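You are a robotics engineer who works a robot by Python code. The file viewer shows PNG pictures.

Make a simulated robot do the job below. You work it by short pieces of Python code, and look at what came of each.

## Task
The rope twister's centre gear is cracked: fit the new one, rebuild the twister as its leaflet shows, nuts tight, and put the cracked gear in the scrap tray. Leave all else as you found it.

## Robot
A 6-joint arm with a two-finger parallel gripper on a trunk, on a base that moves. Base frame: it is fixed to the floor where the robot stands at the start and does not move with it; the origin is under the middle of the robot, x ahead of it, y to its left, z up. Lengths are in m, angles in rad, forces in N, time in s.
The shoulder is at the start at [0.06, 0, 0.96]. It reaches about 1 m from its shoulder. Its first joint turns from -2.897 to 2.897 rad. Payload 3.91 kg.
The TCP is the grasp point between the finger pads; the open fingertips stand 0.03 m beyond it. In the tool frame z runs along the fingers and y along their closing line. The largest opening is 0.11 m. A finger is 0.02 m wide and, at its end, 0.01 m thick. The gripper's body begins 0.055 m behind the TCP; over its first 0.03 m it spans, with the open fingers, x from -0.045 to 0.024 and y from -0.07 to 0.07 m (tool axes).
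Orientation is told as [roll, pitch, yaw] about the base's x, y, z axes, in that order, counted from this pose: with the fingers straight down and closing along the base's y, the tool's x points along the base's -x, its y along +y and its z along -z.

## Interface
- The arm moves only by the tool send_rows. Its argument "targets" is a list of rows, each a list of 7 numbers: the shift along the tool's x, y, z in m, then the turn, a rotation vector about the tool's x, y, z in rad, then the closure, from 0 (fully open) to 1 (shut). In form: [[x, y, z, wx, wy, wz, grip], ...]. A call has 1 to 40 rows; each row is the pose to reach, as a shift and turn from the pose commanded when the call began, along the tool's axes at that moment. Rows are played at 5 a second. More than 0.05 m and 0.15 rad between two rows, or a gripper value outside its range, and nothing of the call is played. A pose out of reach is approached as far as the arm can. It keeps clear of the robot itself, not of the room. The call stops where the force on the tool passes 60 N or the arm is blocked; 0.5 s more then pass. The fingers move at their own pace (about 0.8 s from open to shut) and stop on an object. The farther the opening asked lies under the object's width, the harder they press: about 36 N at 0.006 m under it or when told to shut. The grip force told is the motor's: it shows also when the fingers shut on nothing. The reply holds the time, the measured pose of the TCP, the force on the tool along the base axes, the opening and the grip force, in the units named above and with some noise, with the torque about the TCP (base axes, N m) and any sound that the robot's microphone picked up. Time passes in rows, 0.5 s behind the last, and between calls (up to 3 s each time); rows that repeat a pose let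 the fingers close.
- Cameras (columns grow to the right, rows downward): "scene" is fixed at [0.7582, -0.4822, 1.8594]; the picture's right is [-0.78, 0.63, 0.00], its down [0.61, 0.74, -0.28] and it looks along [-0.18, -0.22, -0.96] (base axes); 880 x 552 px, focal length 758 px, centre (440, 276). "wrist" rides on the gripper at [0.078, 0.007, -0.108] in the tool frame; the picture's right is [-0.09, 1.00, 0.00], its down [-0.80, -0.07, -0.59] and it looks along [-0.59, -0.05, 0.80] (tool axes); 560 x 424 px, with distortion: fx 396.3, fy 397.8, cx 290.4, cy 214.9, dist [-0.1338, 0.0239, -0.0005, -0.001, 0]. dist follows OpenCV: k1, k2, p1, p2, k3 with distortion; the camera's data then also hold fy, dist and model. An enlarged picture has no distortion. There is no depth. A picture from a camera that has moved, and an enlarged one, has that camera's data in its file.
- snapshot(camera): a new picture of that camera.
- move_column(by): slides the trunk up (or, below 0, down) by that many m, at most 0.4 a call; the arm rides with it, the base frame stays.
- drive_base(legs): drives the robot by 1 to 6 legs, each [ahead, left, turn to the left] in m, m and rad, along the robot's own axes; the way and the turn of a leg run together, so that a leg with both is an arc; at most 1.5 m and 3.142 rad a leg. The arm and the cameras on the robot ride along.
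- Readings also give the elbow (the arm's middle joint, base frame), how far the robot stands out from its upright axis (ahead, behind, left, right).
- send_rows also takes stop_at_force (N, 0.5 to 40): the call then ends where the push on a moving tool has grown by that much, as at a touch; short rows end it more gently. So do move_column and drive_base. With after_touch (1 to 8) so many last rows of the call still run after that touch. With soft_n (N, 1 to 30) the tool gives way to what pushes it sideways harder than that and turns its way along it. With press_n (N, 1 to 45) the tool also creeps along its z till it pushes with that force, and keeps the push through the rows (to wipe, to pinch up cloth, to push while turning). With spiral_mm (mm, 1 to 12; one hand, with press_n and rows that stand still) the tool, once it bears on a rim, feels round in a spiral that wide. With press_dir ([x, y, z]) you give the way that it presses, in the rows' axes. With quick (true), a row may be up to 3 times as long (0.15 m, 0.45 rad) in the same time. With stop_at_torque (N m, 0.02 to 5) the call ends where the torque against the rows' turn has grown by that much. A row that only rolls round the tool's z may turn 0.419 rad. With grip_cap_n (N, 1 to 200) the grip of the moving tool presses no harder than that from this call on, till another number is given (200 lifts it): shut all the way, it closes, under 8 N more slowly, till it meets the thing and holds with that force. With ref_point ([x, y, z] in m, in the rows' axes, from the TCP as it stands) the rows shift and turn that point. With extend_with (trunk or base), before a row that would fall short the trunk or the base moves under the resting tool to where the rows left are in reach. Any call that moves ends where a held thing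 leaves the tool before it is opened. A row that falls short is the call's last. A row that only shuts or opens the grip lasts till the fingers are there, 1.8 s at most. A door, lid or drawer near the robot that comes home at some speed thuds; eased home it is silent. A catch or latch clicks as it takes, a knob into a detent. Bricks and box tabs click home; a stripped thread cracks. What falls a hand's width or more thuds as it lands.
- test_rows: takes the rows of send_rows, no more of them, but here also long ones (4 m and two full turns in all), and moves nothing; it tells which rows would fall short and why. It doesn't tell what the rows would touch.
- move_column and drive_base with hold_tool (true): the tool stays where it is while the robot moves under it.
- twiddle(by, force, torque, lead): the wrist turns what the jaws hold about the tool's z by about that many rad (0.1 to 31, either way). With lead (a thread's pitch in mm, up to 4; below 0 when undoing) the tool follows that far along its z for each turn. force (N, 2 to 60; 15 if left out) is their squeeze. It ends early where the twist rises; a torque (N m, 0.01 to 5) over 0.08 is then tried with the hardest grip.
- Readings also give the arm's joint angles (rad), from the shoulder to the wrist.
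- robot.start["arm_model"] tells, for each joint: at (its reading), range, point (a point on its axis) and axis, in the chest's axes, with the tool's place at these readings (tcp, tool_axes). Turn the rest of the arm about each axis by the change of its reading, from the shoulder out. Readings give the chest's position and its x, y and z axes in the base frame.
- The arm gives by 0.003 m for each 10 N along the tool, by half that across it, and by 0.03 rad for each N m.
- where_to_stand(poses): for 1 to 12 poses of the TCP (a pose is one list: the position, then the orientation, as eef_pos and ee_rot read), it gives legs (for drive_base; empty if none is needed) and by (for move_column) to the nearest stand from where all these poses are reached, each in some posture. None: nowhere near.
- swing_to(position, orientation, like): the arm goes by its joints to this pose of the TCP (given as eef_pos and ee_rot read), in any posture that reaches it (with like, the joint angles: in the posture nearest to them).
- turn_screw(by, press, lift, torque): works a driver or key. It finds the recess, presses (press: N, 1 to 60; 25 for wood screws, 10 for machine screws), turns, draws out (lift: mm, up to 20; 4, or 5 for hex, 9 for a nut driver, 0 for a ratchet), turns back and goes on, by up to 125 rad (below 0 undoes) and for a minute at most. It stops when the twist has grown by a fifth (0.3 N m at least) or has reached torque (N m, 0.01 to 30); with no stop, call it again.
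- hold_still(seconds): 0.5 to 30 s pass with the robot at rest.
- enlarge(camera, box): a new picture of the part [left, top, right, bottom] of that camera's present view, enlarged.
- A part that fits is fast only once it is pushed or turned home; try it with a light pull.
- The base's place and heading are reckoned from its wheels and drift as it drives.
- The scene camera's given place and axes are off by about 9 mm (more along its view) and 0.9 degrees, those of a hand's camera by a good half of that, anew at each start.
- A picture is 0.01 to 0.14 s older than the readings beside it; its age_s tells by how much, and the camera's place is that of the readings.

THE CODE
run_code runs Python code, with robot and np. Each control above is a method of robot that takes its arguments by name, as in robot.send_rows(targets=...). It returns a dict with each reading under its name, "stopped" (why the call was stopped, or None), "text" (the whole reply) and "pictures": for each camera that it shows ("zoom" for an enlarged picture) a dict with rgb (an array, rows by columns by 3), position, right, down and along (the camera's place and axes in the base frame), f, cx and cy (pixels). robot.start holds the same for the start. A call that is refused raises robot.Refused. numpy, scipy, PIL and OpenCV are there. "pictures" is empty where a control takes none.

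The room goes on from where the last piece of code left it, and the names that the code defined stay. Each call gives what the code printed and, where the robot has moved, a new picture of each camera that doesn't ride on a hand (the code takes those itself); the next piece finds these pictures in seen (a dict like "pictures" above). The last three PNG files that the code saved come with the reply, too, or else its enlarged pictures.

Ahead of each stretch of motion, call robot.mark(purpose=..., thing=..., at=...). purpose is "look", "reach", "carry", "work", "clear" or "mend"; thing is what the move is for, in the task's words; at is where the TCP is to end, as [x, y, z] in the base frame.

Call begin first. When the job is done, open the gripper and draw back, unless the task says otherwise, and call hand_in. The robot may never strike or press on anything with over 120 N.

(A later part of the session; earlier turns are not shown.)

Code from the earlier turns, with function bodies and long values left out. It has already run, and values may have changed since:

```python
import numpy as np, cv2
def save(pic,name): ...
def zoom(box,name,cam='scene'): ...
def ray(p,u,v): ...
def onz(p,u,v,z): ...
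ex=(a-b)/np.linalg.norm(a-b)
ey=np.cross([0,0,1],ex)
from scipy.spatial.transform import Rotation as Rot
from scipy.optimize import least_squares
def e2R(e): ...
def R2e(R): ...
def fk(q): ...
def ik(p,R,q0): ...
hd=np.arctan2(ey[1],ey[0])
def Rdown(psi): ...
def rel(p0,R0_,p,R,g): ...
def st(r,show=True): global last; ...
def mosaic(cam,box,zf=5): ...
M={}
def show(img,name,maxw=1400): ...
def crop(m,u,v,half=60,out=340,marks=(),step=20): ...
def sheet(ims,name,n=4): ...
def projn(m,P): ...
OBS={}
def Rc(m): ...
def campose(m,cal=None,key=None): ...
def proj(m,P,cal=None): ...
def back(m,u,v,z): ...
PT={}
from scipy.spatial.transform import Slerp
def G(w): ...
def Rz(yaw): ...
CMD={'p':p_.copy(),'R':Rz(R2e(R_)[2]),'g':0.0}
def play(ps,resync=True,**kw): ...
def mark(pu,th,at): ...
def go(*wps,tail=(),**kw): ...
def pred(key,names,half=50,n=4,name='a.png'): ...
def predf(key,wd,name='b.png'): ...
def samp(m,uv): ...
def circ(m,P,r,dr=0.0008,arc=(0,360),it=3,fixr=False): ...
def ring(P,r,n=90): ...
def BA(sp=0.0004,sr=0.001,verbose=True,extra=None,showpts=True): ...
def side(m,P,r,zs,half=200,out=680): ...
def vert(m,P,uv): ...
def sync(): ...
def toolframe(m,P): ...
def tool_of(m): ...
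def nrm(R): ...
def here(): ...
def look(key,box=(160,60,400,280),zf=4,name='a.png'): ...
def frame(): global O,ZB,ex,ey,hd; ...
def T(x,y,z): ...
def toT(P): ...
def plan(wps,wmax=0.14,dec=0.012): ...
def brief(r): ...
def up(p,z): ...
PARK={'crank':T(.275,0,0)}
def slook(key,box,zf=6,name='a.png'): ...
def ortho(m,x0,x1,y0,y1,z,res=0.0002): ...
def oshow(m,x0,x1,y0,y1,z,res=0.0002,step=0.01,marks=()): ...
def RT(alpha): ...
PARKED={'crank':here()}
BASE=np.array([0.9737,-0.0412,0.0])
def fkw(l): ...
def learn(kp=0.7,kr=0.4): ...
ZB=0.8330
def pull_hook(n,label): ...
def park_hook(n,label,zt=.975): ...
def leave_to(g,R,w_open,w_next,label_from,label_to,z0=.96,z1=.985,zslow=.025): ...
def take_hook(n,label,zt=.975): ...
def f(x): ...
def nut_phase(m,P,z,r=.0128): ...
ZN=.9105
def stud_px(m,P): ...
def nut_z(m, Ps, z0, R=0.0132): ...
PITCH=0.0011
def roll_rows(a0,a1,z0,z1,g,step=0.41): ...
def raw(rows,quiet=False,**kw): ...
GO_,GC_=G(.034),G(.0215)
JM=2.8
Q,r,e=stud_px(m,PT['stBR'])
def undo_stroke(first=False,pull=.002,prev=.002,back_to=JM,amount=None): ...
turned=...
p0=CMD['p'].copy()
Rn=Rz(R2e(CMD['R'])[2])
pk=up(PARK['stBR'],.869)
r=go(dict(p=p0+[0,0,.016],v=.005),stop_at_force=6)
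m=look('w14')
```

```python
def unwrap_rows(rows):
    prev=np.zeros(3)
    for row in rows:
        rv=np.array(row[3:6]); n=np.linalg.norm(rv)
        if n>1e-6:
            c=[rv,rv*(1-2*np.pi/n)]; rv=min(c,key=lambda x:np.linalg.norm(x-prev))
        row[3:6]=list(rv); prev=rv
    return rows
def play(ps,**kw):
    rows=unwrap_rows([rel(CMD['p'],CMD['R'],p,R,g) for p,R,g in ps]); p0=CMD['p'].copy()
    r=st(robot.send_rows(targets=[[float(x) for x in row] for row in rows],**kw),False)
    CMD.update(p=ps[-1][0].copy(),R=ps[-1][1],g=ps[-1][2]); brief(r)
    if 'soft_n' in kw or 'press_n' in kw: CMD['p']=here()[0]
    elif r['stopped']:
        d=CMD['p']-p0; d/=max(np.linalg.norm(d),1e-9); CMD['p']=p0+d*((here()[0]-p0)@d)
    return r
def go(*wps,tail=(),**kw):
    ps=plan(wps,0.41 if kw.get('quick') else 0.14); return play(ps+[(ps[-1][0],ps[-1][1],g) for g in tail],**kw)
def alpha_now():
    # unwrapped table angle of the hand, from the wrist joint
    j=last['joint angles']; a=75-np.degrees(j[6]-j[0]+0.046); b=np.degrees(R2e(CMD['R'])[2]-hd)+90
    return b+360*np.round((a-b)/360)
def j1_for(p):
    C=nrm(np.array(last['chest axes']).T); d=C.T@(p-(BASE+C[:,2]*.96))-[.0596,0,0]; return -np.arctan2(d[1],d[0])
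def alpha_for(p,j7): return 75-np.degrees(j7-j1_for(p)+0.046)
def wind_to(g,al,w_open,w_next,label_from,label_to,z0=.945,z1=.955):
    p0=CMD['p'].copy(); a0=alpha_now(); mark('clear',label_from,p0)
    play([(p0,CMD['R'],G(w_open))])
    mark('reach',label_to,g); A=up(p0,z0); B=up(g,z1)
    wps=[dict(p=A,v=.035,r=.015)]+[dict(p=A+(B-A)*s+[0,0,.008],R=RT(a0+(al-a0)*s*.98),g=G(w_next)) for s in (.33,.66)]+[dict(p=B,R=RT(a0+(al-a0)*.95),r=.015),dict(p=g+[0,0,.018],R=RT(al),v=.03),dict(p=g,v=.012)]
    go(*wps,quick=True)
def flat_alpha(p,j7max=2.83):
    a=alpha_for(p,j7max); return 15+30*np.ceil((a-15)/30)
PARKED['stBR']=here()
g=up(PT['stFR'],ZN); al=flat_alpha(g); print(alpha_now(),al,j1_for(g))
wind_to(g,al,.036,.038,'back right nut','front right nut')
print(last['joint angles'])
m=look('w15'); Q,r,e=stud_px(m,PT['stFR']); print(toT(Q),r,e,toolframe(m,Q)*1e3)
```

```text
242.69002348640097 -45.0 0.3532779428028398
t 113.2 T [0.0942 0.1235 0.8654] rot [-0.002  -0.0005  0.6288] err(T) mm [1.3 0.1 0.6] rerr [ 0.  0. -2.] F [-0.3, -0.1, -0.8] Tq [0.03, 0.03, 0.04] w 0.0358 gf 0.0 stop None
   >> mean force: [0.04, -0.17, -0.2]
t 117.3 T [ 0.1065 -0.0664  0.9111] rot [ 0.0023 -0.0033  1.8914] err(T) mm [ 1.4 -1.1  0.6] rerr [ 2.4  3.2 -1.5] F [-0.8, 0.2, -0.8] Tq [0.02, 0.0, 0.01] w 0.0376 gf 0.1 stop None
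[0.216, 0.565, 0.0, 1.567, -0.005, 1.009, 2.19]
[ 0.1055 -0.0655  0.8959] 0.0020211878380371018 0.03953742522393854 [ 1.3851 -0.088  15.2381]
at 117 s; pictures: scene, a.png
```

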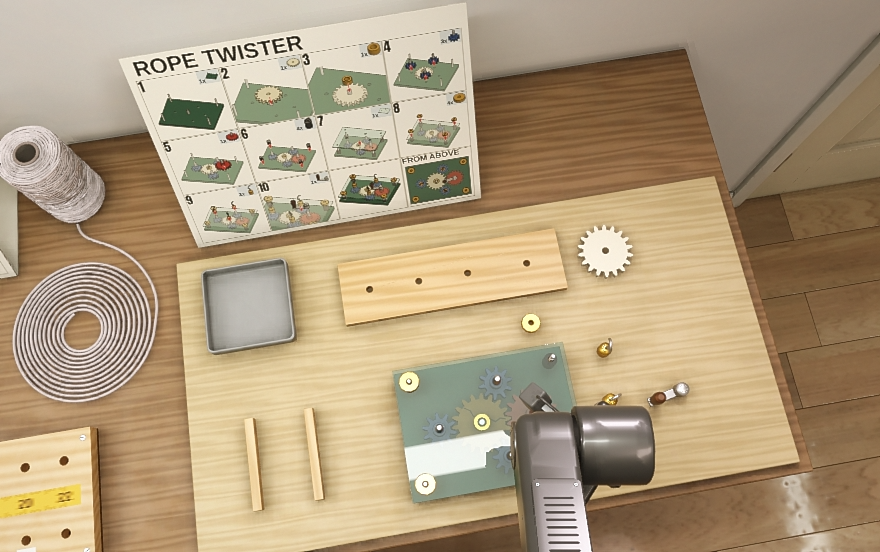

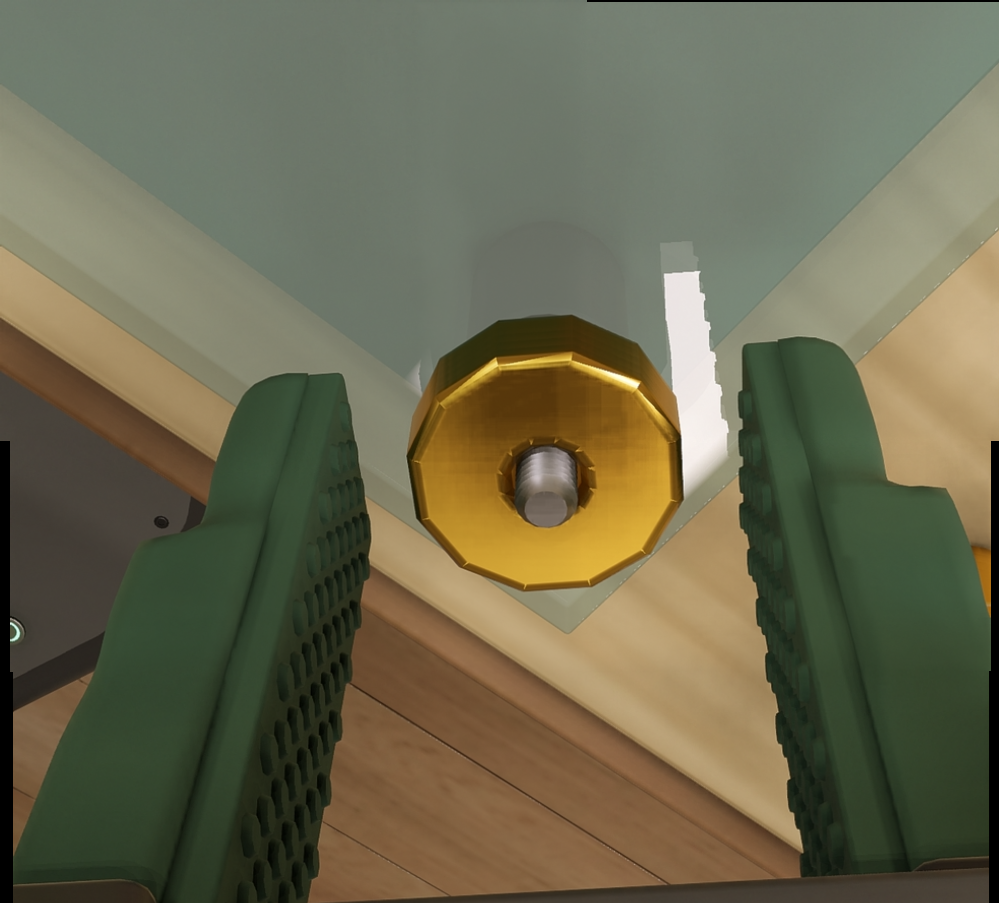

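```python
def j1_for(p):
    C=nrm(np.array(last['chest axes']).T); d=C.T@(p-(BASE+C[:,2]*.96))-[.0596,0,0]; return -np.arctan2(d[1],d[0])-np.arcsin(.0655/np.hypot(d[0],d[1]))
print(j1_for(here()[0]))
def first_stroke(off,pull=.002):
    j=last['joint angles'][6]; x,y=off[0],off[1]
    rows=[[x,y,0,0,0,0,G(.029)],[x,y,0,0,0,0,G(.016)],[x,y,0,0,0,-.08,G(.016)],[x,y,0,0,0,-.25,G(.016)]]
    a1=-JM-j; n=int(np.ceil((abs(a1)-.25)/.41+.5)); w=np.ones(n); w[-1]=.5; s=np.cumsum(w)/w.sum()
    rows+=[[x,y,-(PITCH*abs(a1)/6.283+pull)*t,0,0,-.25+(a1+.25)*t,G(.016)] for t in s]
    raw(rows); return abs(a1)
def undo_nut(n,label,off,nmin=4):
    mark('work',label,up(PT[n],ZN+.006))
    turned=first_stroke(off)
    for i in range(5):
        if i>=2 and last['force'][2]>-1.3 and (here()[0][2]-CMD['p'][2])>-.0009: break
        turned+=undo_stroke()
    print('turns',turned/6.283)
learn(1,.3)
off=toolframe(m,Q)*[.8,.8,0]
undo_nut('stFR','front right nut',off)
m=look('w16')
```

```text
0.21675530089485748
t 121.3 T [ 0.1055 -0.0657  0.9114] rot [ 0.0028 -0.0033  0.6025] err(T) mm [-0.1 -0.  -2.6] rerr [ 3.4 -2.1  3.3] F [3.8, 3.7, -5.1] Tq [0.15, -0.04, -0.02] w 0.0258 gf 35.7 stop None
t 129.7 T [ 0.1057 -0.0656  0.9139] rot [0.0019 0.0019 0.5981] err(T) mm [ 0.1  0.1 -1.1] rerr [-0.2  1.7  3.9] F [2.2, 1.7, -1.6] Tq [0.07, -0.05, -0.06] w 0.0258 gf 24.1 stop None
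t 137.5 T [ 0.1057 -0.0657  0.9146] rot [0.0023 0.0006 0.5981] err(T) mm [ 0.1 -0.1 -1.3] rerr [0.9 0.8 3.9] F [1.7, 1.1, -6.0] Tq [0.11, -0.05, -0.02] w 0.0257 gf 23.0 stop None
t 145.8 T [ 0.1052 -0.0653  0.9151] rot [ 0.0028 -0.0015  0.6009] err(T) mm [-0.5  0.3 -1.8] rerr [ 2.4 -0.7  6.7] F [-1.2, 0.9, -4.3] Tq [-0.03, 0.05, 0.0] w 0.0257 gf 23.5 stop None
t 154.3 T [ 0.1058 -0.0638  0.9183] rot [0.0058 0.001  0.6002] err(T) mm [0.1 1.9 0.4] rerr [3.5 3.2 7. ] F [-0.1, 0.7, 0.3] Tq [-0.02, -0.04, 0.0] w 0.0257 gf 24.3 stop None
turns 4.35938246060799
at 154 s; pictures: scene, a.png
```

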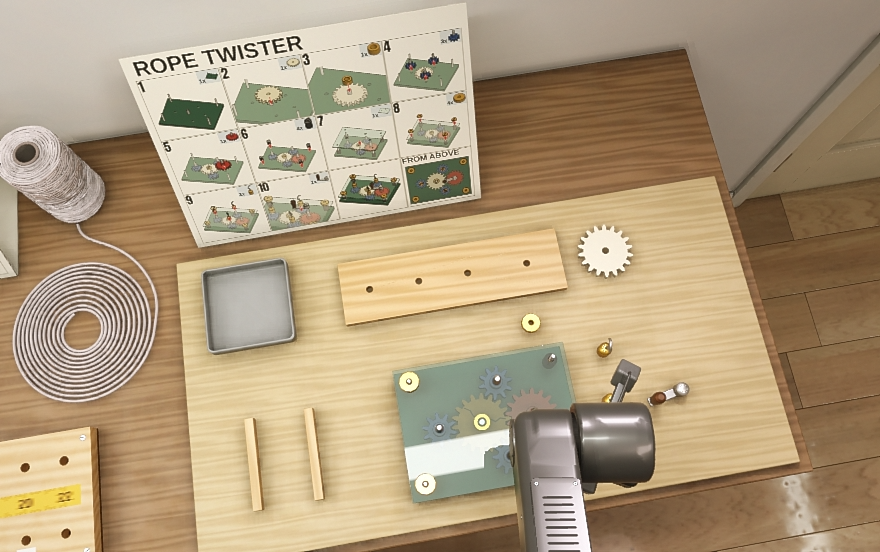

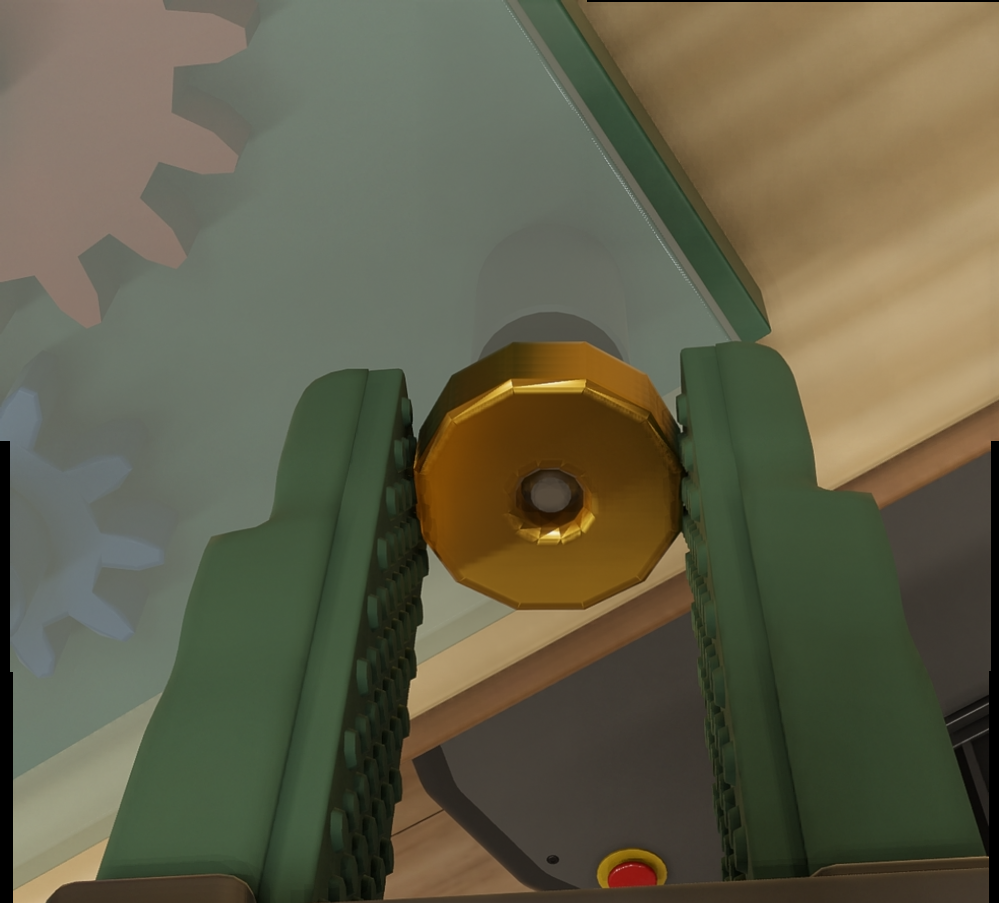

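```python
def park_nut(n,label,z=.8648):
    learn(.6,.3); p0=CMD['p'].copy(); pk=up(PARK[n],z); a=min(alpha_now(),alpha_for(pk,-2.8))
    mark('carry',label,pk)
    go(dict(p=p0+[0,0,.013],v=.007),dict(p=up(p0,.955),v=.025,r=.018),dict(p=up(pk,.95),R=RT(a),r=.025),dict(p=pk+[0,0,.01],v=.03),dict(p=pk,v=.005))
    PARKED[n]=here(); print('alpha',a,last['joint angles'][6])
park_nut('stFR','front right nut')
assert abs(last['force'][2])<8 and last['width']>.024
g=up(PT['stFL'],ZN); al=flat_alpha(g,1.45); print(al)
learn(.5,.3)
wind_to(g,al,.036,.038,'front right nut','front left nut')
print(last['joint angles'])
m=look('w17'); Q,r,e=stud_px(m,PT['stFL']); print(toT(Q),r,e,toolframe(m,Q)*1e3)
```

```text
t 157.3 T [0.0344 0.1229 0.8665] rot [0.0021 0.0017 0.5156] err(T) mm [-0.6 -0.1  1.7] rerr [1.  2.6 0.8] F [-1.1, 0.6, 0.4] Tq [0.0, 0.01, -0.01] w 0.0257 gf 24.1 stop None
alpha 236.04467308226296 -2.559
-15.0
t 158.3 T [0.0347 0.1228 0.8653] rot [0.0048 0.0011 0.5165] err(T) mm [-0.  -0.2 -0.3] rerr [3.4 2.6 1.4] F [-0.1, 0.0, -0.2] Tq [0.01, 0.0, 0.01] w 0.0356 gf 0.1 stop None
   >> mean force: [-0.51, -0.27, 1.48]
t 162.7 T [-0.0853 -0.0634  0.9104] rot [-0.0004 -0.0053  2.4214] err(T) mm [-0.2  1.9 -0.1] rerr [3.8 3.7 5. ] F [-0.8, 0.5, 0.7] Tq [-0.01, -0.04, 0.0] w 0.0378 gf 0.0 stop None
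[-0.204, 0.536, 0.0, 1.618, -0.005, 0.99, 2.08]
[-0.0844 -0.0658  0.8959] 0.0019830489831864084 0.01224548921843707 [-1.4602 -2.1547 14.5359]
at 163 s; pictures: scene, a.png
```

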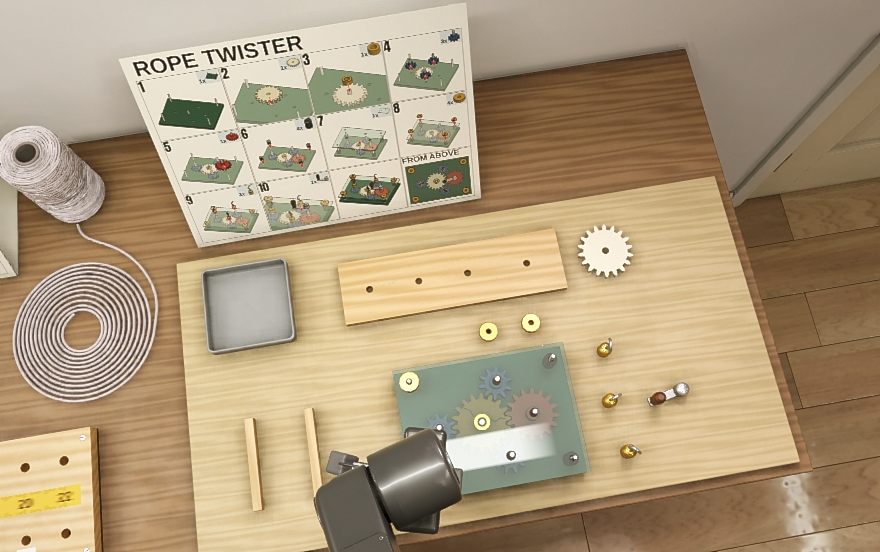

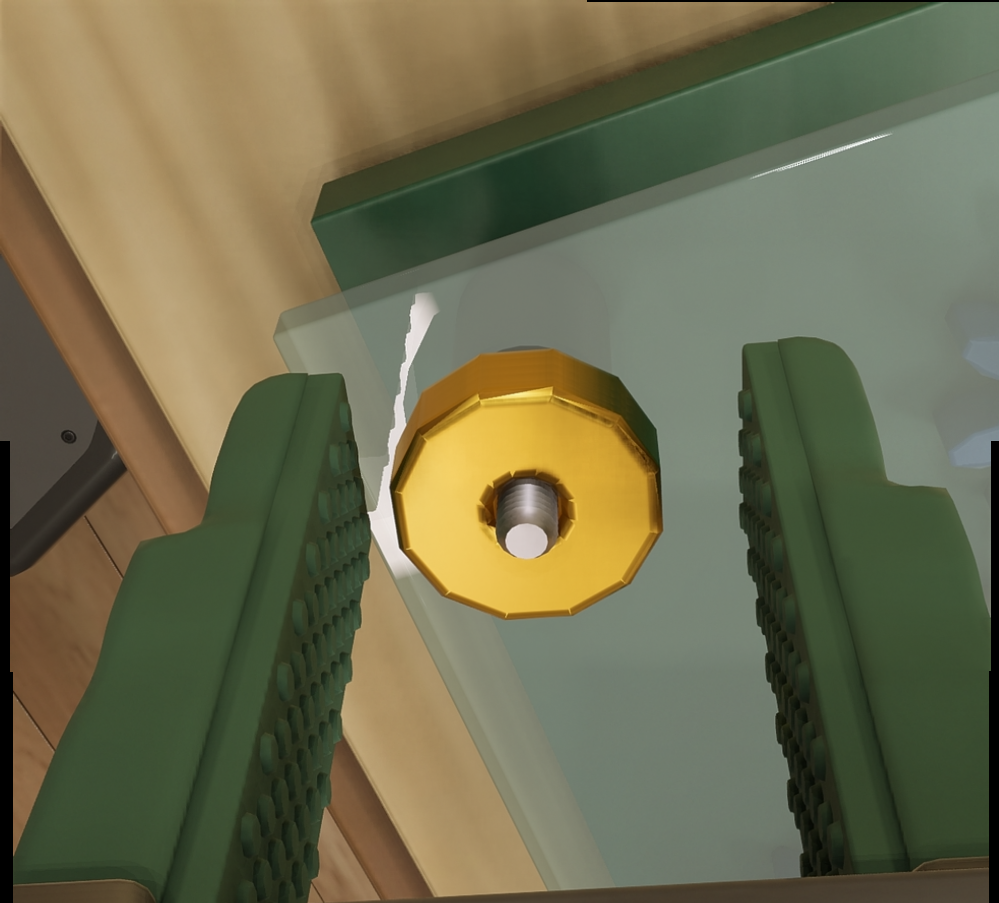

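```python
def alpha_now():
    j=last['joint angles']; a=75-np.degrees(j[6]+j[0]-0.314); b=np.degrees(R2e(CMD['R'])[2]-hd)+90
    return b+360*np.round((a-b)/360)
def alpha_for(p,j7): return 75-np.degrees(j7+j1_for(p)-0.314)
OBS['w17']={'stFL':tuple(proj(m,Q)),'cvFL':(273.5,337),'bsFL':(311.5,222)}
OBS['w15']={'stFR':tuple(proj(M['w15'],stud_px(M['w15'],PT['stFR'])[0])),'cvFR':(569,634)}
learn(1,.6)
off=toolframe(m,Q)*[.9,.9,0]
undo_nut('stFL','front left nut',off)
m=look('w18')
```

```text
t 166.6 T [-0.0848 -0.066   0.9113] rot [-0.0028  0.0035  1.0123] err(T) mm [-0.3 -0.4 -2. ] rerr [-6.7 -2.8 -4. ] F [-0.3, -4.8, -5.2] Tq [-0.07, 0.06, -0.04] w 0.0253 gf 34.8 stop None
t 175.0 T [-0.0843 -0.0668  0.9119] rot [0.0022 0.0064 1.0122] err(T) mm [ 0.3 -1.2 -2.3] rerr [-6.6  3.  -4.1] F [-2.2, -4.0, -6.0] Tq [-0.12, 0.0, -0.02] w 0.0256 gf 21.5 stop None
t 183.9 T [-0.0847 -0.0667  0.9128] rot [-0.0029  0.0038  1.0224] err(T) mm [-0.2 -1.2 -2.5] rerr [-7.  -2.7  0.1] F [1.4, -2.0, -6.2] Tq [-0.03, 0.08, -0.01] w 0.0255 gf 23.8 stop None
t 192.3 T [-0.0841 -0.0676  0.9135] rot [-0.0029 -0.0024  1.0127] err(T) mm [ 0.5 -2.  -2.7] rerr [-1.8 -6.   0.5] F [3.3, -0.9, -5.4] Tq [0.01, -0.02, -0.03] w 0.0255 gf 23.9 stop None
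t 201.1 T [-0.084  -0.0665  0.9174] rot [0.0007 0.0035 1.0035] err(T) mm [ 0.6 -0.9  0.2] rerr [-4.9  0.2 -3.8] F [0.0, 0.1, -1.0] Tq [0.02, 0.02, 0.03] w 0.0256 gf 21.0 stop None
turns 4.341874900525227
at 201 s; pictures: scene, a.png
```

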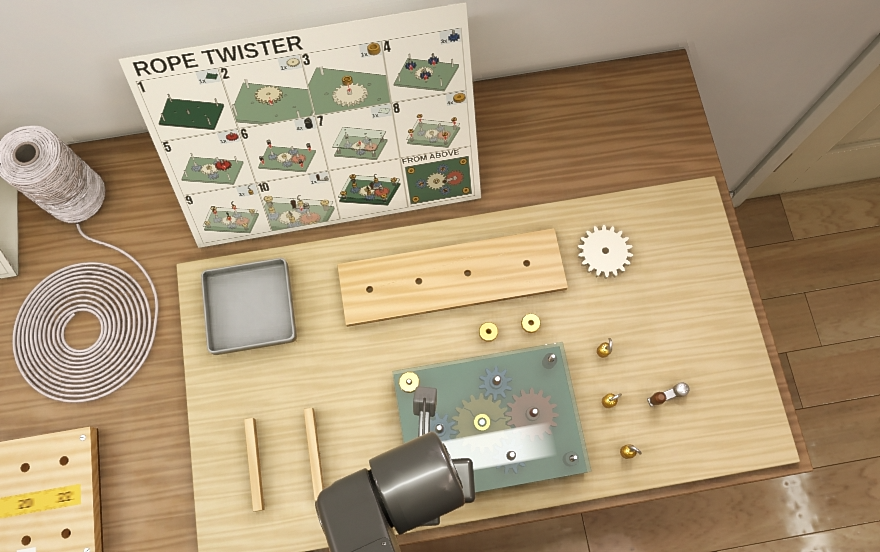

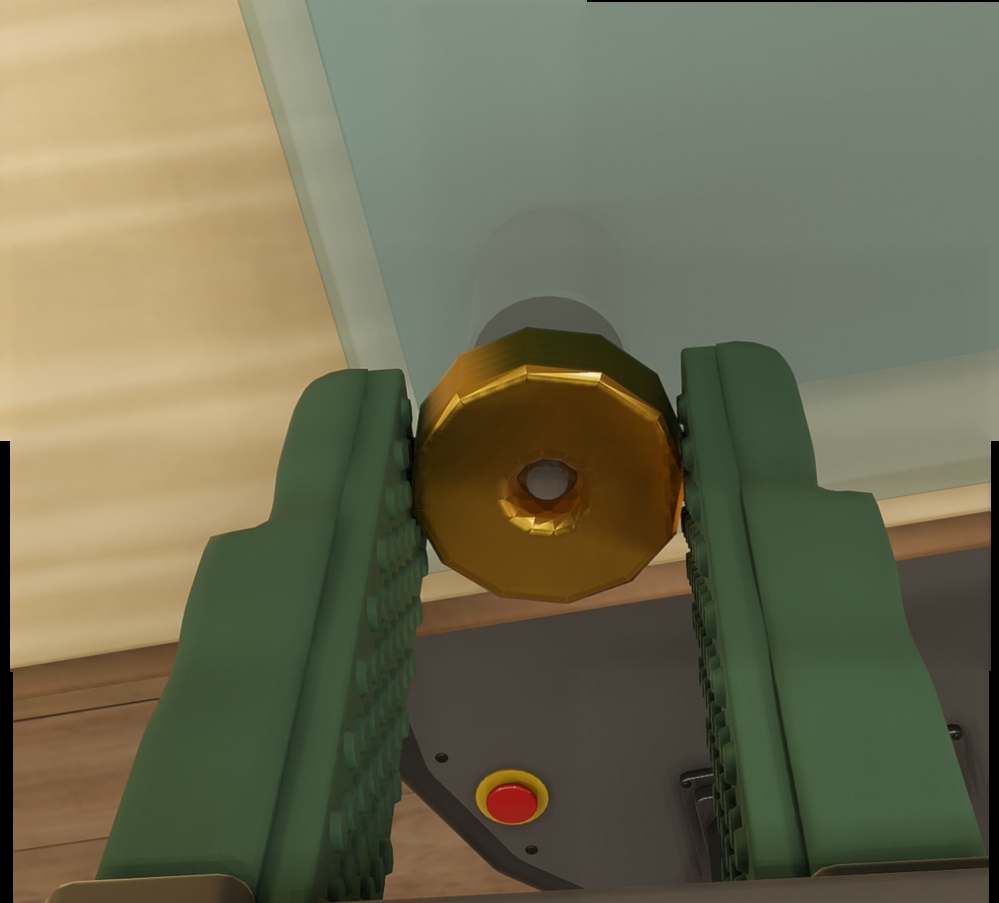

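```python
park_nut('stFL','front left nut',z=.8642)
assert abs(last['force'][2])<8 and last['width']>.024
g=up(PT['stBL'],ZN); al=flat_alpha(g,1.45); print(al)
learn(.5,.3)
wind_to(g,al,.036,.038,'front left nut','back left nut')
print(last['joint angles'])
m=look('w19'); Q,r,e=stud_px(m,PT['stBL']); print(toT(Q),r,e,toolframe(m,Q)*1e3)
```

```text
t 204.2 T [-0.0225  0.1213  0.8646] rot [0.0011 0.0028 0.8533] err(T) mm [ 2.5 -1.7  0.4] rerr [-1.4  2.7 -1.7] F [-0.5, 0.1, 1.2] Tq [-0.02, -0.02, -0.01] w 0.0256 gf 21.3 stop None
alpha 255.53612212075922 -2.808
45.0
t 205.0 T [-0.0225  0.1218  0.8637] rot [0.0017 0.0009 0.8552] err(T) mm [ 1.3 -0.3 -0.8] rerr [0.9 1.1 0.7] F [0.0, 0.4, -0.2] Tq [-0.02, -0.04, -0.01] w 0.0356 gf 0.0 stop None
   >> mean force: [0.38, -0.34, 0.72]
t 208.5 T [-0.0855  0.0648  0.911 ] rot [-0.0014  0.0007 -2.8215] err(T) mm [-0.5  0.   0.5] rerr [ 1.5 -0.2 -2. ] F [0.4, 0.2, -0.3] Tq [0.02, 0.0, -0.01] w 0.0378 gf 0.1 stop None
[-0.148, 0.775, 0.0, 1.194, 0.0, 1.173, 0.981]
[-0.084   0.0641  0.8959] 0.0020002683438581133 0.01321259057190261 [-0.5908 -1.584  15.1084]
at 208 s; pictures: scene, a.png
```

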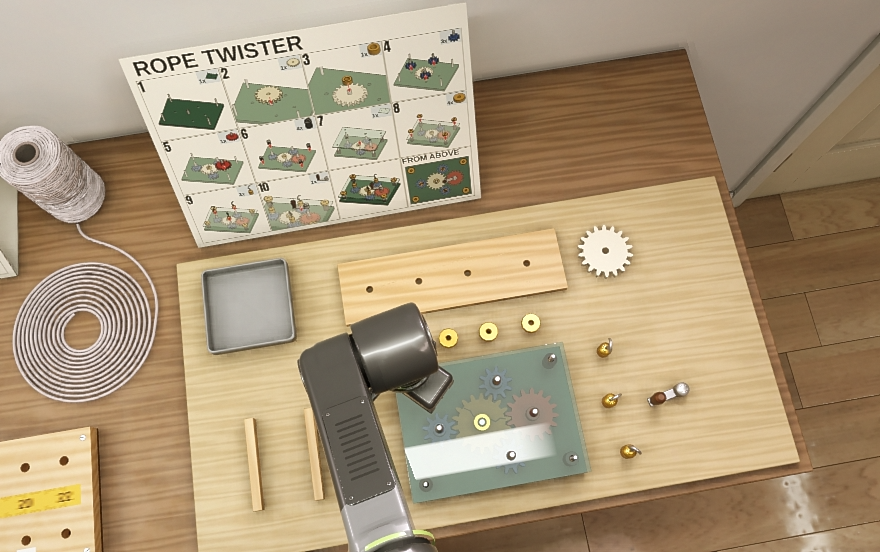

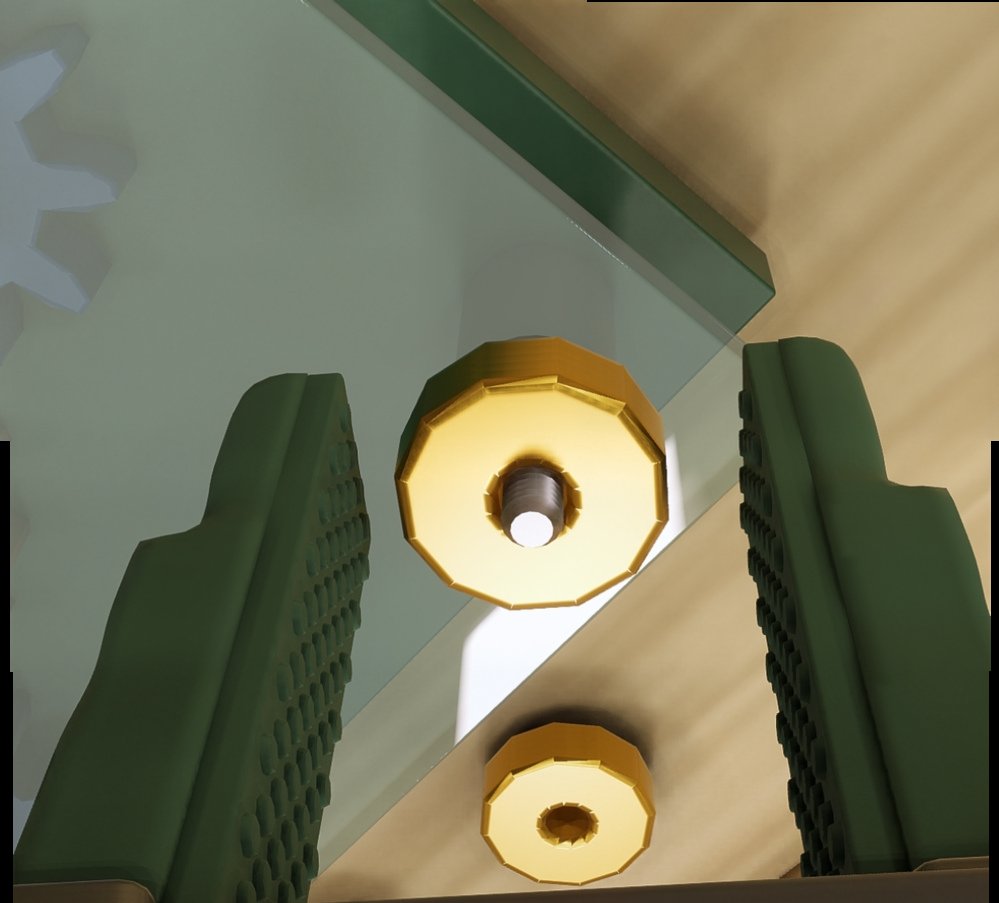

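```python
OBS['w19']={'stBL':tuple(proj(m,Q)),'bsBL':(775,293)}
learn(1,.4)
off=toolframe(m,Q)*[.9,.9,0]
undo_nut('stBL','back left nut',off)
assert last['force'][2]>-1.5
park_nut('stBL','back left nut',z=.8645)
m=look('w20')
```

```text
t 212.0 T [-0.0845  0.0645  0.9106] rot [0.0016 0.0031 0.9637] err(T) mm [-0.4  0.3 -3.1] rerr [-2.3  3.2  3. ] F [-4.3, -5.3, -6.0] Tq [-0.05, 0.05, -0.03] w 0.0259 gf 36.1 stop None
t 220.4 T [-0.0849  0.0633  0.9115] rot [ 0.0013 -0.0026  0.9566] err(T) mm [-0.7 -0.9 -3.1] rerr [ 2.3 -0.3 -1.1] F [2.5, 1.5, -6.2] Tq [0.06, -0.1, -0.03] w 0.0259 gf 21.8 stop None
t 229.7 T [-0.0844  0.0641  0.9125] rot [-0.0023 -0.0008  0.9614] err(T) mm [-0.3 -0.1 -3.1] rerr [-1.3 -2.2  1.8] F [3.0, 0.6, -6.4] Tq [0.03, -0.08, -0.03] w 0.0255 gf 24.0 stop None
t 238.7 T [-0.0845  0.063   0.913 ] rot [-0.0028 -0.0047  0.9525] err(T) mm [-0.3 -1.2 -3.6] rerr [ 1.6 -4.9 -1.2] F [3.1, 0.9, -2.0] Tq [0.01, 0.0, 0.0] w 0.0255 gf 24.2 stop None
t 247.0 T [-0.085   0.0639  0.9167] rot [ 0.0027 -0.0013  0.9562] err(T) mm [-0.9 -0.3 -0.9] rerr [2.  1.5 0.5] F [1.3, 2.0, -1.1] Tq [0.08, -0.04, 0.0] w 0.0256 gf 21.9 stop None
t 255.1 T [-0.085   0.0633  0.9174] rot [-0.0001 -0.0048  0.9626] err(T) mm [-0.8 -0.9 -1.2] rerr [ 3.3 -2.7  2.9] F [0.7, 0.4, -1.0] Tq [0.0, 0.01, -0.03] w 0.0256 gf 21.9 stop None
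turns 5.058252427184465
t 257.3 T [-0.0849  0.1226  0.8643] rot [-0.0017 -0.0003  0.9478] err(T) mm [ 0.1 -0.4 -0.2] rerr [-0.7 -1.6 -0.8] F [0.1, 0.3, 0.3] Tq [-0.01, 0.02, 0.01] w 0.0256 gf 21.9 stop None
alpha 260.89784902290523 -2.808
at 257 s; pictures: scene, a.png
```

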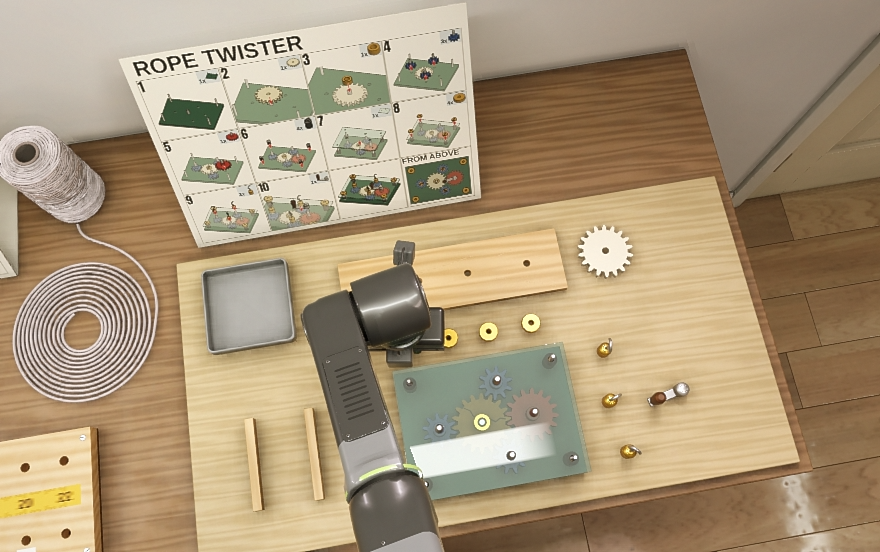

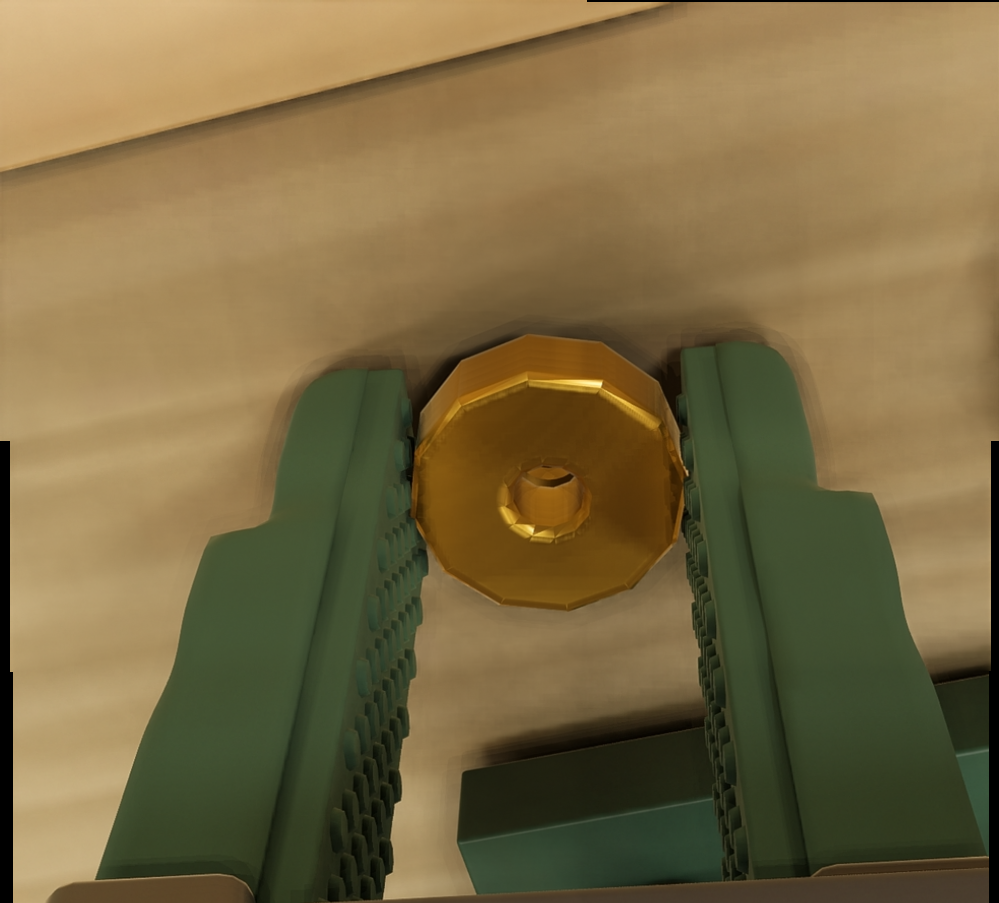

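```python
BA(sp=.0005,sr=.001,showpts=False); frame()
for n in ('stBR','stFR','stBL','stFL','cvFR','cvFL','bsFR','pin','hkL','hkF','hkB','hub'): print(n,toT(PT[n]))
def tool_plane(m,u,v,x):
    c,R=campose(m); p,Rt=tool_of(m); d=Rt.T@R@[(u-m['cx'])/m['f'],(v-m['cy'])/m['f'],1]; o=Rt.T@(c-p); return o+d*(x-o[0])/d[0]
for uv in [(360,373),(325,373),(280,380),(250,420),(222,520),(160,542),(120,665),(80,750),(35,880)]: print(uv,(tool_plane(M['w3'],*uv,.0096)-[0,-.017,0])*1e3)
show(oshow(M['s1'],-.40,-.12,-.10,.08,.852,res=.00025,step=.02),'a.png')
show(oshow(M['w1'],-.26,-.18,-.08,.06,.852,res=.0002,step=.01),'b.png')
S=slook('s3',[180,470,420,552],4,None); show(oshow(S,-.36,-.1,-.15,-.06,.825,res=.00025,step=.02),'c.png')
```

```text
cost 38.51289480471966 103 fw [0.0096 0.0007]
w [ 0.0008  0.     -0.0029  0.0071  0.0039 -0.0053] [0.0003 0.0003 0.0004 0.0014 0.0018 0.0014]
s [ 0.0283 -0.0079  0.0098 -0.003  -0.0004  0.0513] [0.0025 0.0025 0.0017 0.0025 0.0026 0.0014]
w1 [-0.08 -0.28 -0.23  0.12  0.14  0.45]
w2 [ 0.14  0.24 -0.51  0.25  0.04  0.19]
w3 [ 0.1   0.35 -0.04  0.17 -0.11  0.39]
w6 [ 0.03  0.53 -0.09  0.03 -0.   -0.  ]
w8 [-0.04  0.04  0.15 -0.12  0.2  -0.37]
w9 [-0.46 -0.41  0.38 -0.02  0.02 -0.  ]
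w10 [-0.15  0.31  0.07  0.05  0.13 -0.11]
w17 [ 0.08 -0.29  0.16 -0.09 -0.15 -0.03]
w15 [ 0.17  0.02  0.06  0.14 -0.06 -0.13]
w19 [ 0.21 -0.51  0.03 -0.17 -0.03 -0.01]
stBR [0.1049 0.0646 0.8964]
stFR [ 0.1048 -0.0653  0.8963]
stBL [-0.0848  0.0646  0.8963]
stFL [-0.0851 -0.0652  0.8963]
cvFR [ 0.1247 -0.085   0.8781]
cvFL [-0.1048 -0.085   0.8781]
bsFR [ 0.1248 -0.0851  0.848 ]
pin [0.   0.   0.87]
hkL [-0.0561 -0.0006  0.9018]
hkF [ 0.0279 -0.0489  0.9016]
hkB [0.0281 0.0482 0.9017]
hub [ 0.0679 -0.0004  0.9018]
(360, 373) [ 9.6    -0.3776 29.6394]
(325, 373) [ 9.6    -3.9108 30.1859]
(280, 380) [ 9.6    -8.2766 29.3582]
(250, 420) [  9.6    -10.0081  21.4452]
(222, 520) [ 9.6    -9.6131  3.6876]
(160, 542) [  9.6    -14.3891   0.8091]
(120, 665) [  9.6    -13.9393 -16.2666]
(80, 750) [  9.6    -14.5827 -26.0553]
(35, 880) [  9.6    -14.3426 -38.839 ]
Traceback (most recent call last):
  File "code44", line 8, in <module>
    S=slook('s3',[180,470,420,552],4,None); show(oshow(S,-.36,-.1,-.15,-.06,.825,res=.00025,step=.02),'c.png')
  File "code23", line 2, in slook
    m=mosaic('scene',list(box),zf); m['key']=key; M[key]=m
  File "code10", line 11, in mosaic
    tiles.append(robot.enlarge(camera=cam,box=[int(round(xx)),int(round(yy)),int(round(xx+tw)),int(round(yy+th_))])['pictures']['zoom'])
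                 ~~~~~~~~~~~~~^^^^^^^^^^^^^^^^^^^^^^^^^^^^^^^^^^^^^^^^^^^^^^^^^^^^^^^^^^^^^^^^^^^^^^^^^^^^^^^^^^^^^
Refused: 580 is not a number from 0 to 552
at 257 s; pictures: a.png, b.png
```

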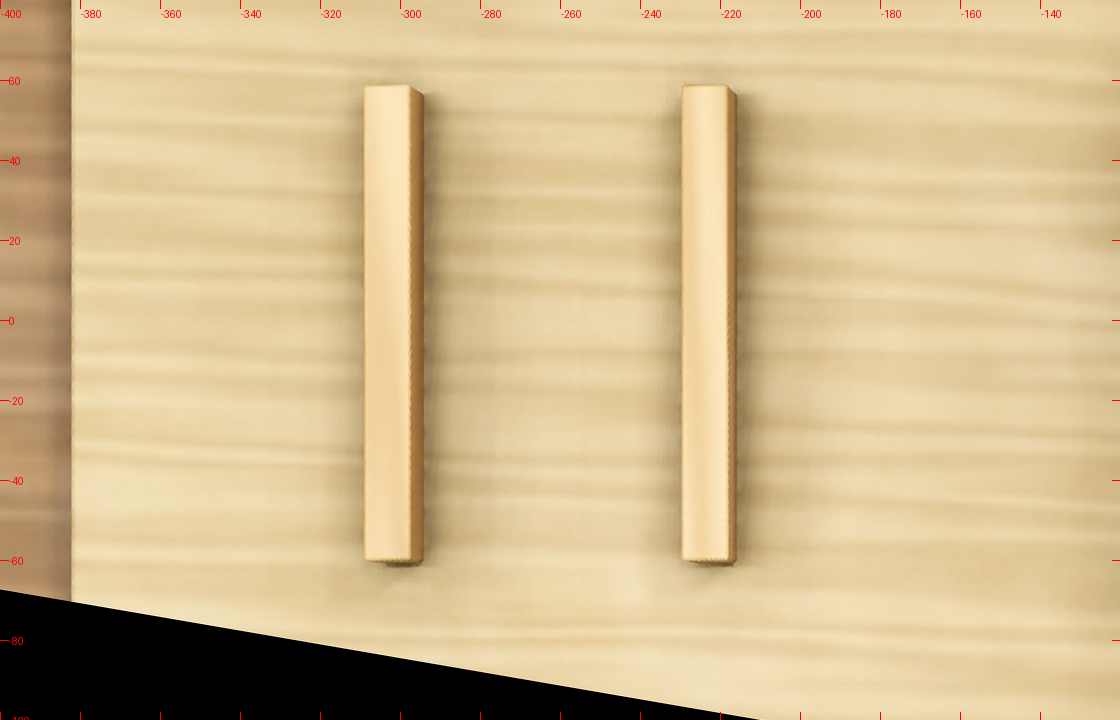

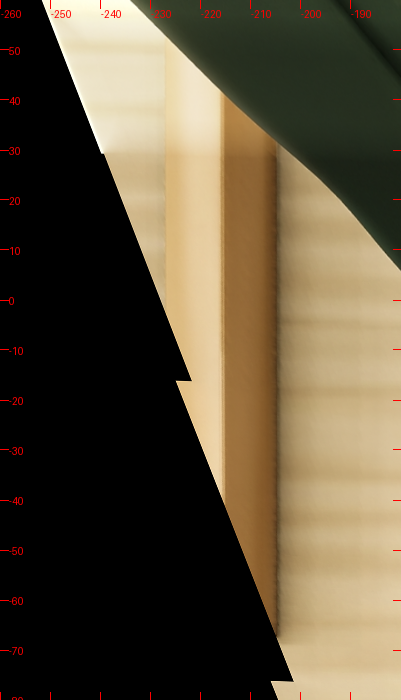

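```python
C_=nrm(np.array(last['chest axes']).T)
def chest(h=.96): return BASE+C_[:,2]*h
def ikw(p,R,q0,h=.96): return ik(C_.T@(p-chest(h)),C_.T@R,q0)
RL=np.array([ex,[0,0,-1.],ey]).T   # camera on the right; tool z into the bench
print(np.linalg.det(RL),R2e(RL))
RL=np.array([ex,np.cross(ey,ex),ey]).T; print(RL,R2e(RL))
q0=[0,1.1,0,2.2,0,-1.8,-1.57]
for h in (.96,.92,.88):
    print('trunk',h)
    for nm,p in {'high':T(-.004,-.14,.96),'pre':T(-.004,-.13,.875),'grasp':T(-.004,-.09,.875),'lift':T(-.004,-.09,.91),'mid':T(-.14,-.11,.91),'rail':T(-.278,-.125,.85),'out':T(-.278,-.165,.85)}.items():
        q,e=ikw(p,RL,q0,h); print('  ',nm,q.round(2),round(e,4),'elbow',toT(chest(h)+C_@fk(q)[2][3]).round(3))
body=np.array([[x,y,z] for x in(-.045,.024) for y in(-.07,.07) for z in(-.055,-.085)]+[[x,y,.03] for x in(-.01,.01) for y in(-.03,.03)]+[[.1,0,-.09],[.1,0,-.13]])
def sweep(qa,qb,ha=.96,hb=.96):
    for s in np.linspace(0,1,11):
        q=np.array(qa)*(1-s)+np.array(qb)*s; a,B,_=fk(q); P=chest(ha*(1-s)+hb*s)+C_@a; W=np.array([toT(P+C_@B@b) for b in body])
        ov=W[W[:,1]>-.14]; print(round(s,1),toT(P).round(3),'lowest over bench',ov[ov[:,2].argmin()].round(3) if len(ov) else None)
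qa,_=ikw(up(CMD['p'],.96),CMD['R'],last['joint angles']); qb,_=ikw(T(-.004,-.135,.93),RL,q0); print(qa,qb); sweep(qa,qb)
```

```text
1.0000000000000002 [-1.5708  0.     -0.4618]
[[-0.8952 -0.     -0.4456]
 [ 0.4456  0.     -0.8952]
 [ 0.     -1.      0.    ]] [-1.5708  0.     -0.4618]
trunk 0.96
   high [-0.13  0.73  0.    2.49  0.17 -1.65 -1.56] 0.0 elbow [-0.083 -0.269  1.314]
   pre [-0.12  1.16  0.    2.4   0.18 -1.98 -1.5 ] 0.0 elbow [-0.1   -0.145  1.179]
   grasp [-0.09  1.06  0.    2.31  0.14 -1.8  -1.54] 0.0 elbow [-0.087 -0.165  1.212]
   lift [-0.09  0.92  0.    2.34  0.14 -1.68 -1.56] 0.0 elbow [-0.081 -0.206  1.261]
   mid [-0.65  0.88  0.    2.24  0.69 -1.55 -1.59] 0.0 elbow [-0.231 -0.283  1.272]
   rail [-0.98  1.03  0.    1.94  1.03 -1.49 -1.71] 0.0 elbow [-0.333 -0.335  1.223]
   out [-1.08  1.04  0.    1.99  1.13 -1.52 -1.67] 0.0 elbow [-0.352 -0.365  1.22 ]
trunk 0.92
   high [-0.13  0.47  0.    2.48  0.18 -1.38 -1.6 ] 0.0 elbow [-0.066 -0.364  1.325]
   pre [-0.12  0.96  0.    2.44  0.17 -1.83 -1.53] 0.0 elbow [-0.093 -0.194  1.206]
   grasp [-0.09  0.89  0.    2.34  0.14 -1.66 -1.56] 0.0 elbow [-0.08  -0.213  1.228]
   lift [-0.09  0.73  0.    2.35  0.14 -1.52 -1.58] 0.0 elbow [-0.073 -0.265  1.273]
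   mid [-0.65  0.7   0.    2.25  0.7  -1.42 -1.7 ] 0.0 elbow [-0.192 -0.33   1.281]
   rail [-0.98  0.9   0.    1.97  1.04 -1.43 -1.8 ] 0.0 elbow [-0.301 -0.354  1.225]
   out [-1.08  0.9   0.    2.02  1.14 -1.48 -1.77] 0.0 elbow [-0.317 -0.382  1.225]
trunk 0.88
   high [-0.13  0.24  0.    2.43  0.19 -1.11 -1.66] 0.0 elbow [-0.049 -0.461  1.31 ]
   pre [-0.12  0.74  0.    2.46  0.16 -1.63 -1.56] 0.0 elbow [-0.081 -0.264  1.231]
   grasp [-0.09  0.71  0.    2.35  0.14 -1.49 -1.58] 0.0 elbow [-0.072 -0.274  1.239]
   lift [-0.09  0.54  0.    2.35  0.14 -1.32 -1.6 ] 0.0 elbow [-0.064 -0.335  1.273]
   mid [-0.64  0.51  0.    2.24  0.73 -1.28 -1.82] 0.0 elbow [-0.146 -0.384  1.279]
   rail [-0.98  0.77  0.    1.99  1.05 -1.37 -1.9 ] 0.0 elbow [-0.263 -0.376  1.224]
   out [-1.08  0.76  0.    2.04  1.15 -1.43 -1.88] 0.0 elbow [-0.274 -0.401  1.226]
[-0.1295  0.8517  0.      0.9033  0.0002  1.3852 -2.8076] [-0.1249  0.8945  0.      2.4676  0.1732 -1.7895 -1.5327]
0.0 [-0.085  0.123  0.96 ] lowest over bench [-0.057  0.109  0.93 ]
0.1 [-0.09   0.133  0.907] lowest over bench [-0.065  0.119  0.873]
0.2 [-0.091  0.133  0.863] lowest over bench [-0.071  0.122  0.826]
0.3 [-0.089  0.125  0.829] lowest over bench [-0.073  0.116  0.79 ]
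0.4 [-0.083  0.108  0.807] lowest over bench [-0.072  0.103  0.766]
0.5 [-0.073  0.083  0.798] lowest over bench [-0.067  0.083  0.754]
0.6 [-0.06  0.05  0.8 ] lowest over bench [-0.058  0.056  0.757]
0.7 [-0.045  0.011  0.815] lowest over bench [-0.061 -0.076  0.769]
0.8 [-0.03  -0.034  0.842] lowest over bench [-0.057 -0.111  0.786]
0.9 [-0.016 -0.083  0.881] lowest over bench [-0.023 -0.058  0.846]
1.0 [-0.004 -0.135  0.93 ] lowest over bench [ 0.006 -0.105  0.9  ]
at 257 s; pictures: none, as the robot has not moved
```

```python
for h in (.96,.92):
    for nm,(p,R) in {'new':(T(.213,.208,.863),RT(180)),'newhi':(T(.213,.208,.93),RT(180)),'tray':(T(-.28,.195,.88),RT(120)),'trayhi':(T(-.28,.195,.93),RT(120))}.items():
        q,e=ikw(p,R,[0,1,0,.6,0,1.4,-1],h); print(h,nm,q.round(2),round(e,4))
from scipy.interpolate import CubicSpline,PchipInterpolator
def jpath(qa,qb,Pk,sk,phik,j5k,h=.96,n=200):
    # TCP through points Pk at sk; pitch sum, j5 by knots; j7 linear
    Pf=PchipInterpolator(sk,np.array(Pk)); pa=qa[1]+qa[3]+qa[5]; pb=qb[1]+qb[3]+qb[5]
    ph=PchipInterpolator(sk,phik); f5=PchipInterpolator(sk,j5k); out=[]; x=np.array([qa[0],qa[1],qa[3]])
    for s in np.linspace(0,1,n):
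        t=float(ph(s)); mk=lambda x:np.array([x[0],x[1],0,x[2],qa[4]+(qb[4]-qa[4])*float(f5(s)),pa+(pb-pa)*t-x[1]-x[2],qa[6]+(qb[6]-qa[6])*t])
        x=least_squares(lambda x:chest(h)+C_@fk(mk(x))[0]-Pf(s),x).x; q=mk(x); a,B,_=fk(q); out.append((chest(h)+C_@a,nrm(C_@B),q))
    return out
def timed(out,g0,g1,gs=(.3,.8),v=.04,w=.13):
    P=np.array([o[0] for o in out]); Rr=Rot.from_matrix(np.array([o[1] for o in out]))
    de=np.maximum(np.linalg.norm(np.diff(P,axis=0),axis=1)/v,np.linalg.norm((Rr[:-1].inv()*Rr[1:]).as_rotvec(),axis=1)/w); de=np.maximum(de,1e-9)
    S=np.r_[0,np.cumsum(de)]; vv=np.minimum(1,np.minimum(np.sqrt(.01+2*.45*S),np.sqrt(.004+2*.3*(S[-1]-S))))
    t=np.r_[0,np.cumsum(de/((vv[:-1]+vv[1:])/2))]; N=int(np.ceil(t[-1])); u=np.interp(np.arange(1,N+1)/N*t[-1],t,np.arange(len(P))); sl=Slerp(np.arange(len(P)),Rr)
    return [(np.array([np.interp(x,np.arange(len(P)),P[:,j]) for j in range(3)]),sl(x).as_matrix(),float(np.interp(x/(len(P)-1),gs,[g0,g1]))) for x in u]
def report(out):
    for P,R,q in out[::14]+out[-1:]:
        W=np.array([toT(P+R@b) for b in body]); ov=W[W[:,1]>-.14]; print(toT(P).round(3),q.round(2),ov[ov[:,2].argmin()].round(3) if len(ov) else None)
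XG=-.004; ZCV=.8754
p0=CMD['p'].copy(); qa,_=ikw(p0,CMD['R'],last['joint angles']); pe=T(XG,-.135,ZCV+.04); qb,_=ikw(pe,RL,q0)
out=jpath(qa,qb,[p0,up(p0,.93),T(-.06,.07,.985),T(-.025,-.06,.985),T(XG,-.13,.945),pe],[0,.15,.35,.65,.88,1],[0,0,.2,.7,1,1],[0,0,0,.2,1,1])
report(out); ps=timed(out,G(.036),G(.014)); print(len(ps))
rows=[rel(CMD['p'],CMD['R'],p,R,g) for p,R,g in ps]+[rel(CMD['p'],CMD['R'],p,RL,0.8) for p in (T(XG,-.09,.915),T(XG,-.09,.95),T(-.278,-.125,.95),T(-.278,-.125,.89),T(-.278,-.165,.89))]
print(robot.test_rows(targets=[[float(x) for x in r] for r in rows])['text'])
```

```text
0.96 new [ 0.3   1.31  0.    0.27  0.    1.57 -1.82] 0.0
0.96 newhi [ 0.3   1.29  0.    0.13  0.    1.73 -1.82] 0.0
0.96 tray [-0.37  1.23  0.    0.39 -0.    1.53 -0.11] 0.0
0.96 trayhi [-0.37  1.2   0.    0.3  -0.    1.64 -0.11] 0.0
0.92 new [ 0.3   1.29  0.    0.2   0.    1.66 -1.82] 0.0
0.92 newhi [ 0.3   1.28  0.    0.03  0.    1.82 -1.82] 0.0031
0.92 tray [-0.37  1.21  0.    0.32 -0.    1.61 -0.11] 0.0
0.92 trayhi [-0.37  1.2   0.    0.2  -0.    1.74 -0.11] 0.0
[-0.085  0.123  0.864] [-0.13  0.95  0.    1.01  0.    1.19 -2.81] [-0.057  0.109  0.834]
[-0.085  0.123  0.898] [-0.13  0.91  0.    0.98  0.    1.25 -2.81] [-0.054  0.128  0.868]
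[-0.085  0.123  0.927] [-0.13  0.88  0.    0.95  0.    1.31 -2.81] [-0.054  0.128  0.897]
[-0.081  0.116  0.952] [-0.13  0.82  0.    0.99  0.    1.29 -2.77] [-0.054  0.101  0.921]
[-0.071  0.094  0.975] [-0.12  0.69  0.    1.15  0.    1.13 -2.67] [-0.047  0.08   0.942]
[-0.06   0.069  0.985] [-0.1   0.58  0.    1.33  0.    0.91 -2.55] [-0.039  0.058  0.949]
[-0.05   0.043  0.985] [-0.09  0.48  0.    1.53  0.    0.66 -2.42] [-0.033  0.034  0.946]
[-0.042  0.01   0.985] [-0.08  0.38  0.    1.74  0.01  0.35 -2.26] [-0.03   0.007  0.943]
[-0.034 -0.024  0.985] [-0.08  0.31  0.    1.95  0.02  0.01 -2.09] [-0.029 -0.02   0.942]
[-0.027 -0.054  0.985] [-0.07  0.28  0.    2.12  0.03 -0.32 -1.94] [-0.027 -0.043  0.943]
[-0.019 -0.08   0.981] [-0.08  0.32  0.    2.26  0.06 -0.67 -1.79] [-0.025 -0.063  0.942]
[-0.011 -0.106  0.969] [-0.1   0.49  0.    2.38  0.12 -1.15 -1.64] [-0.02  -0.082  0.934]
[-0.005 -0.125  0.953] [-0.12  0.72  0.    2.45  0.17 -1.57 -1.54] [ 0.004 -0.096  0.922]
[-0.004 -0.132  0.937] [-0.13  0.84  0.    2.46  0.18 -1.73 -1.52] [ 0.006 -0.102  0.907]
[-0.004 -0.135  0.919] [-0.12  0.95  0.    2.46  0.18 -1.84 -1.52] [ 0.006 -0.105  0.889]
[-0.004 -0.135  0.915] [-0.12  0.97  0.    2.46  0.18 -1.86 -1.52] [ 0.006 -0.105  0.885]
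22
every row is in reach
at 257 s; pictures: scene
```

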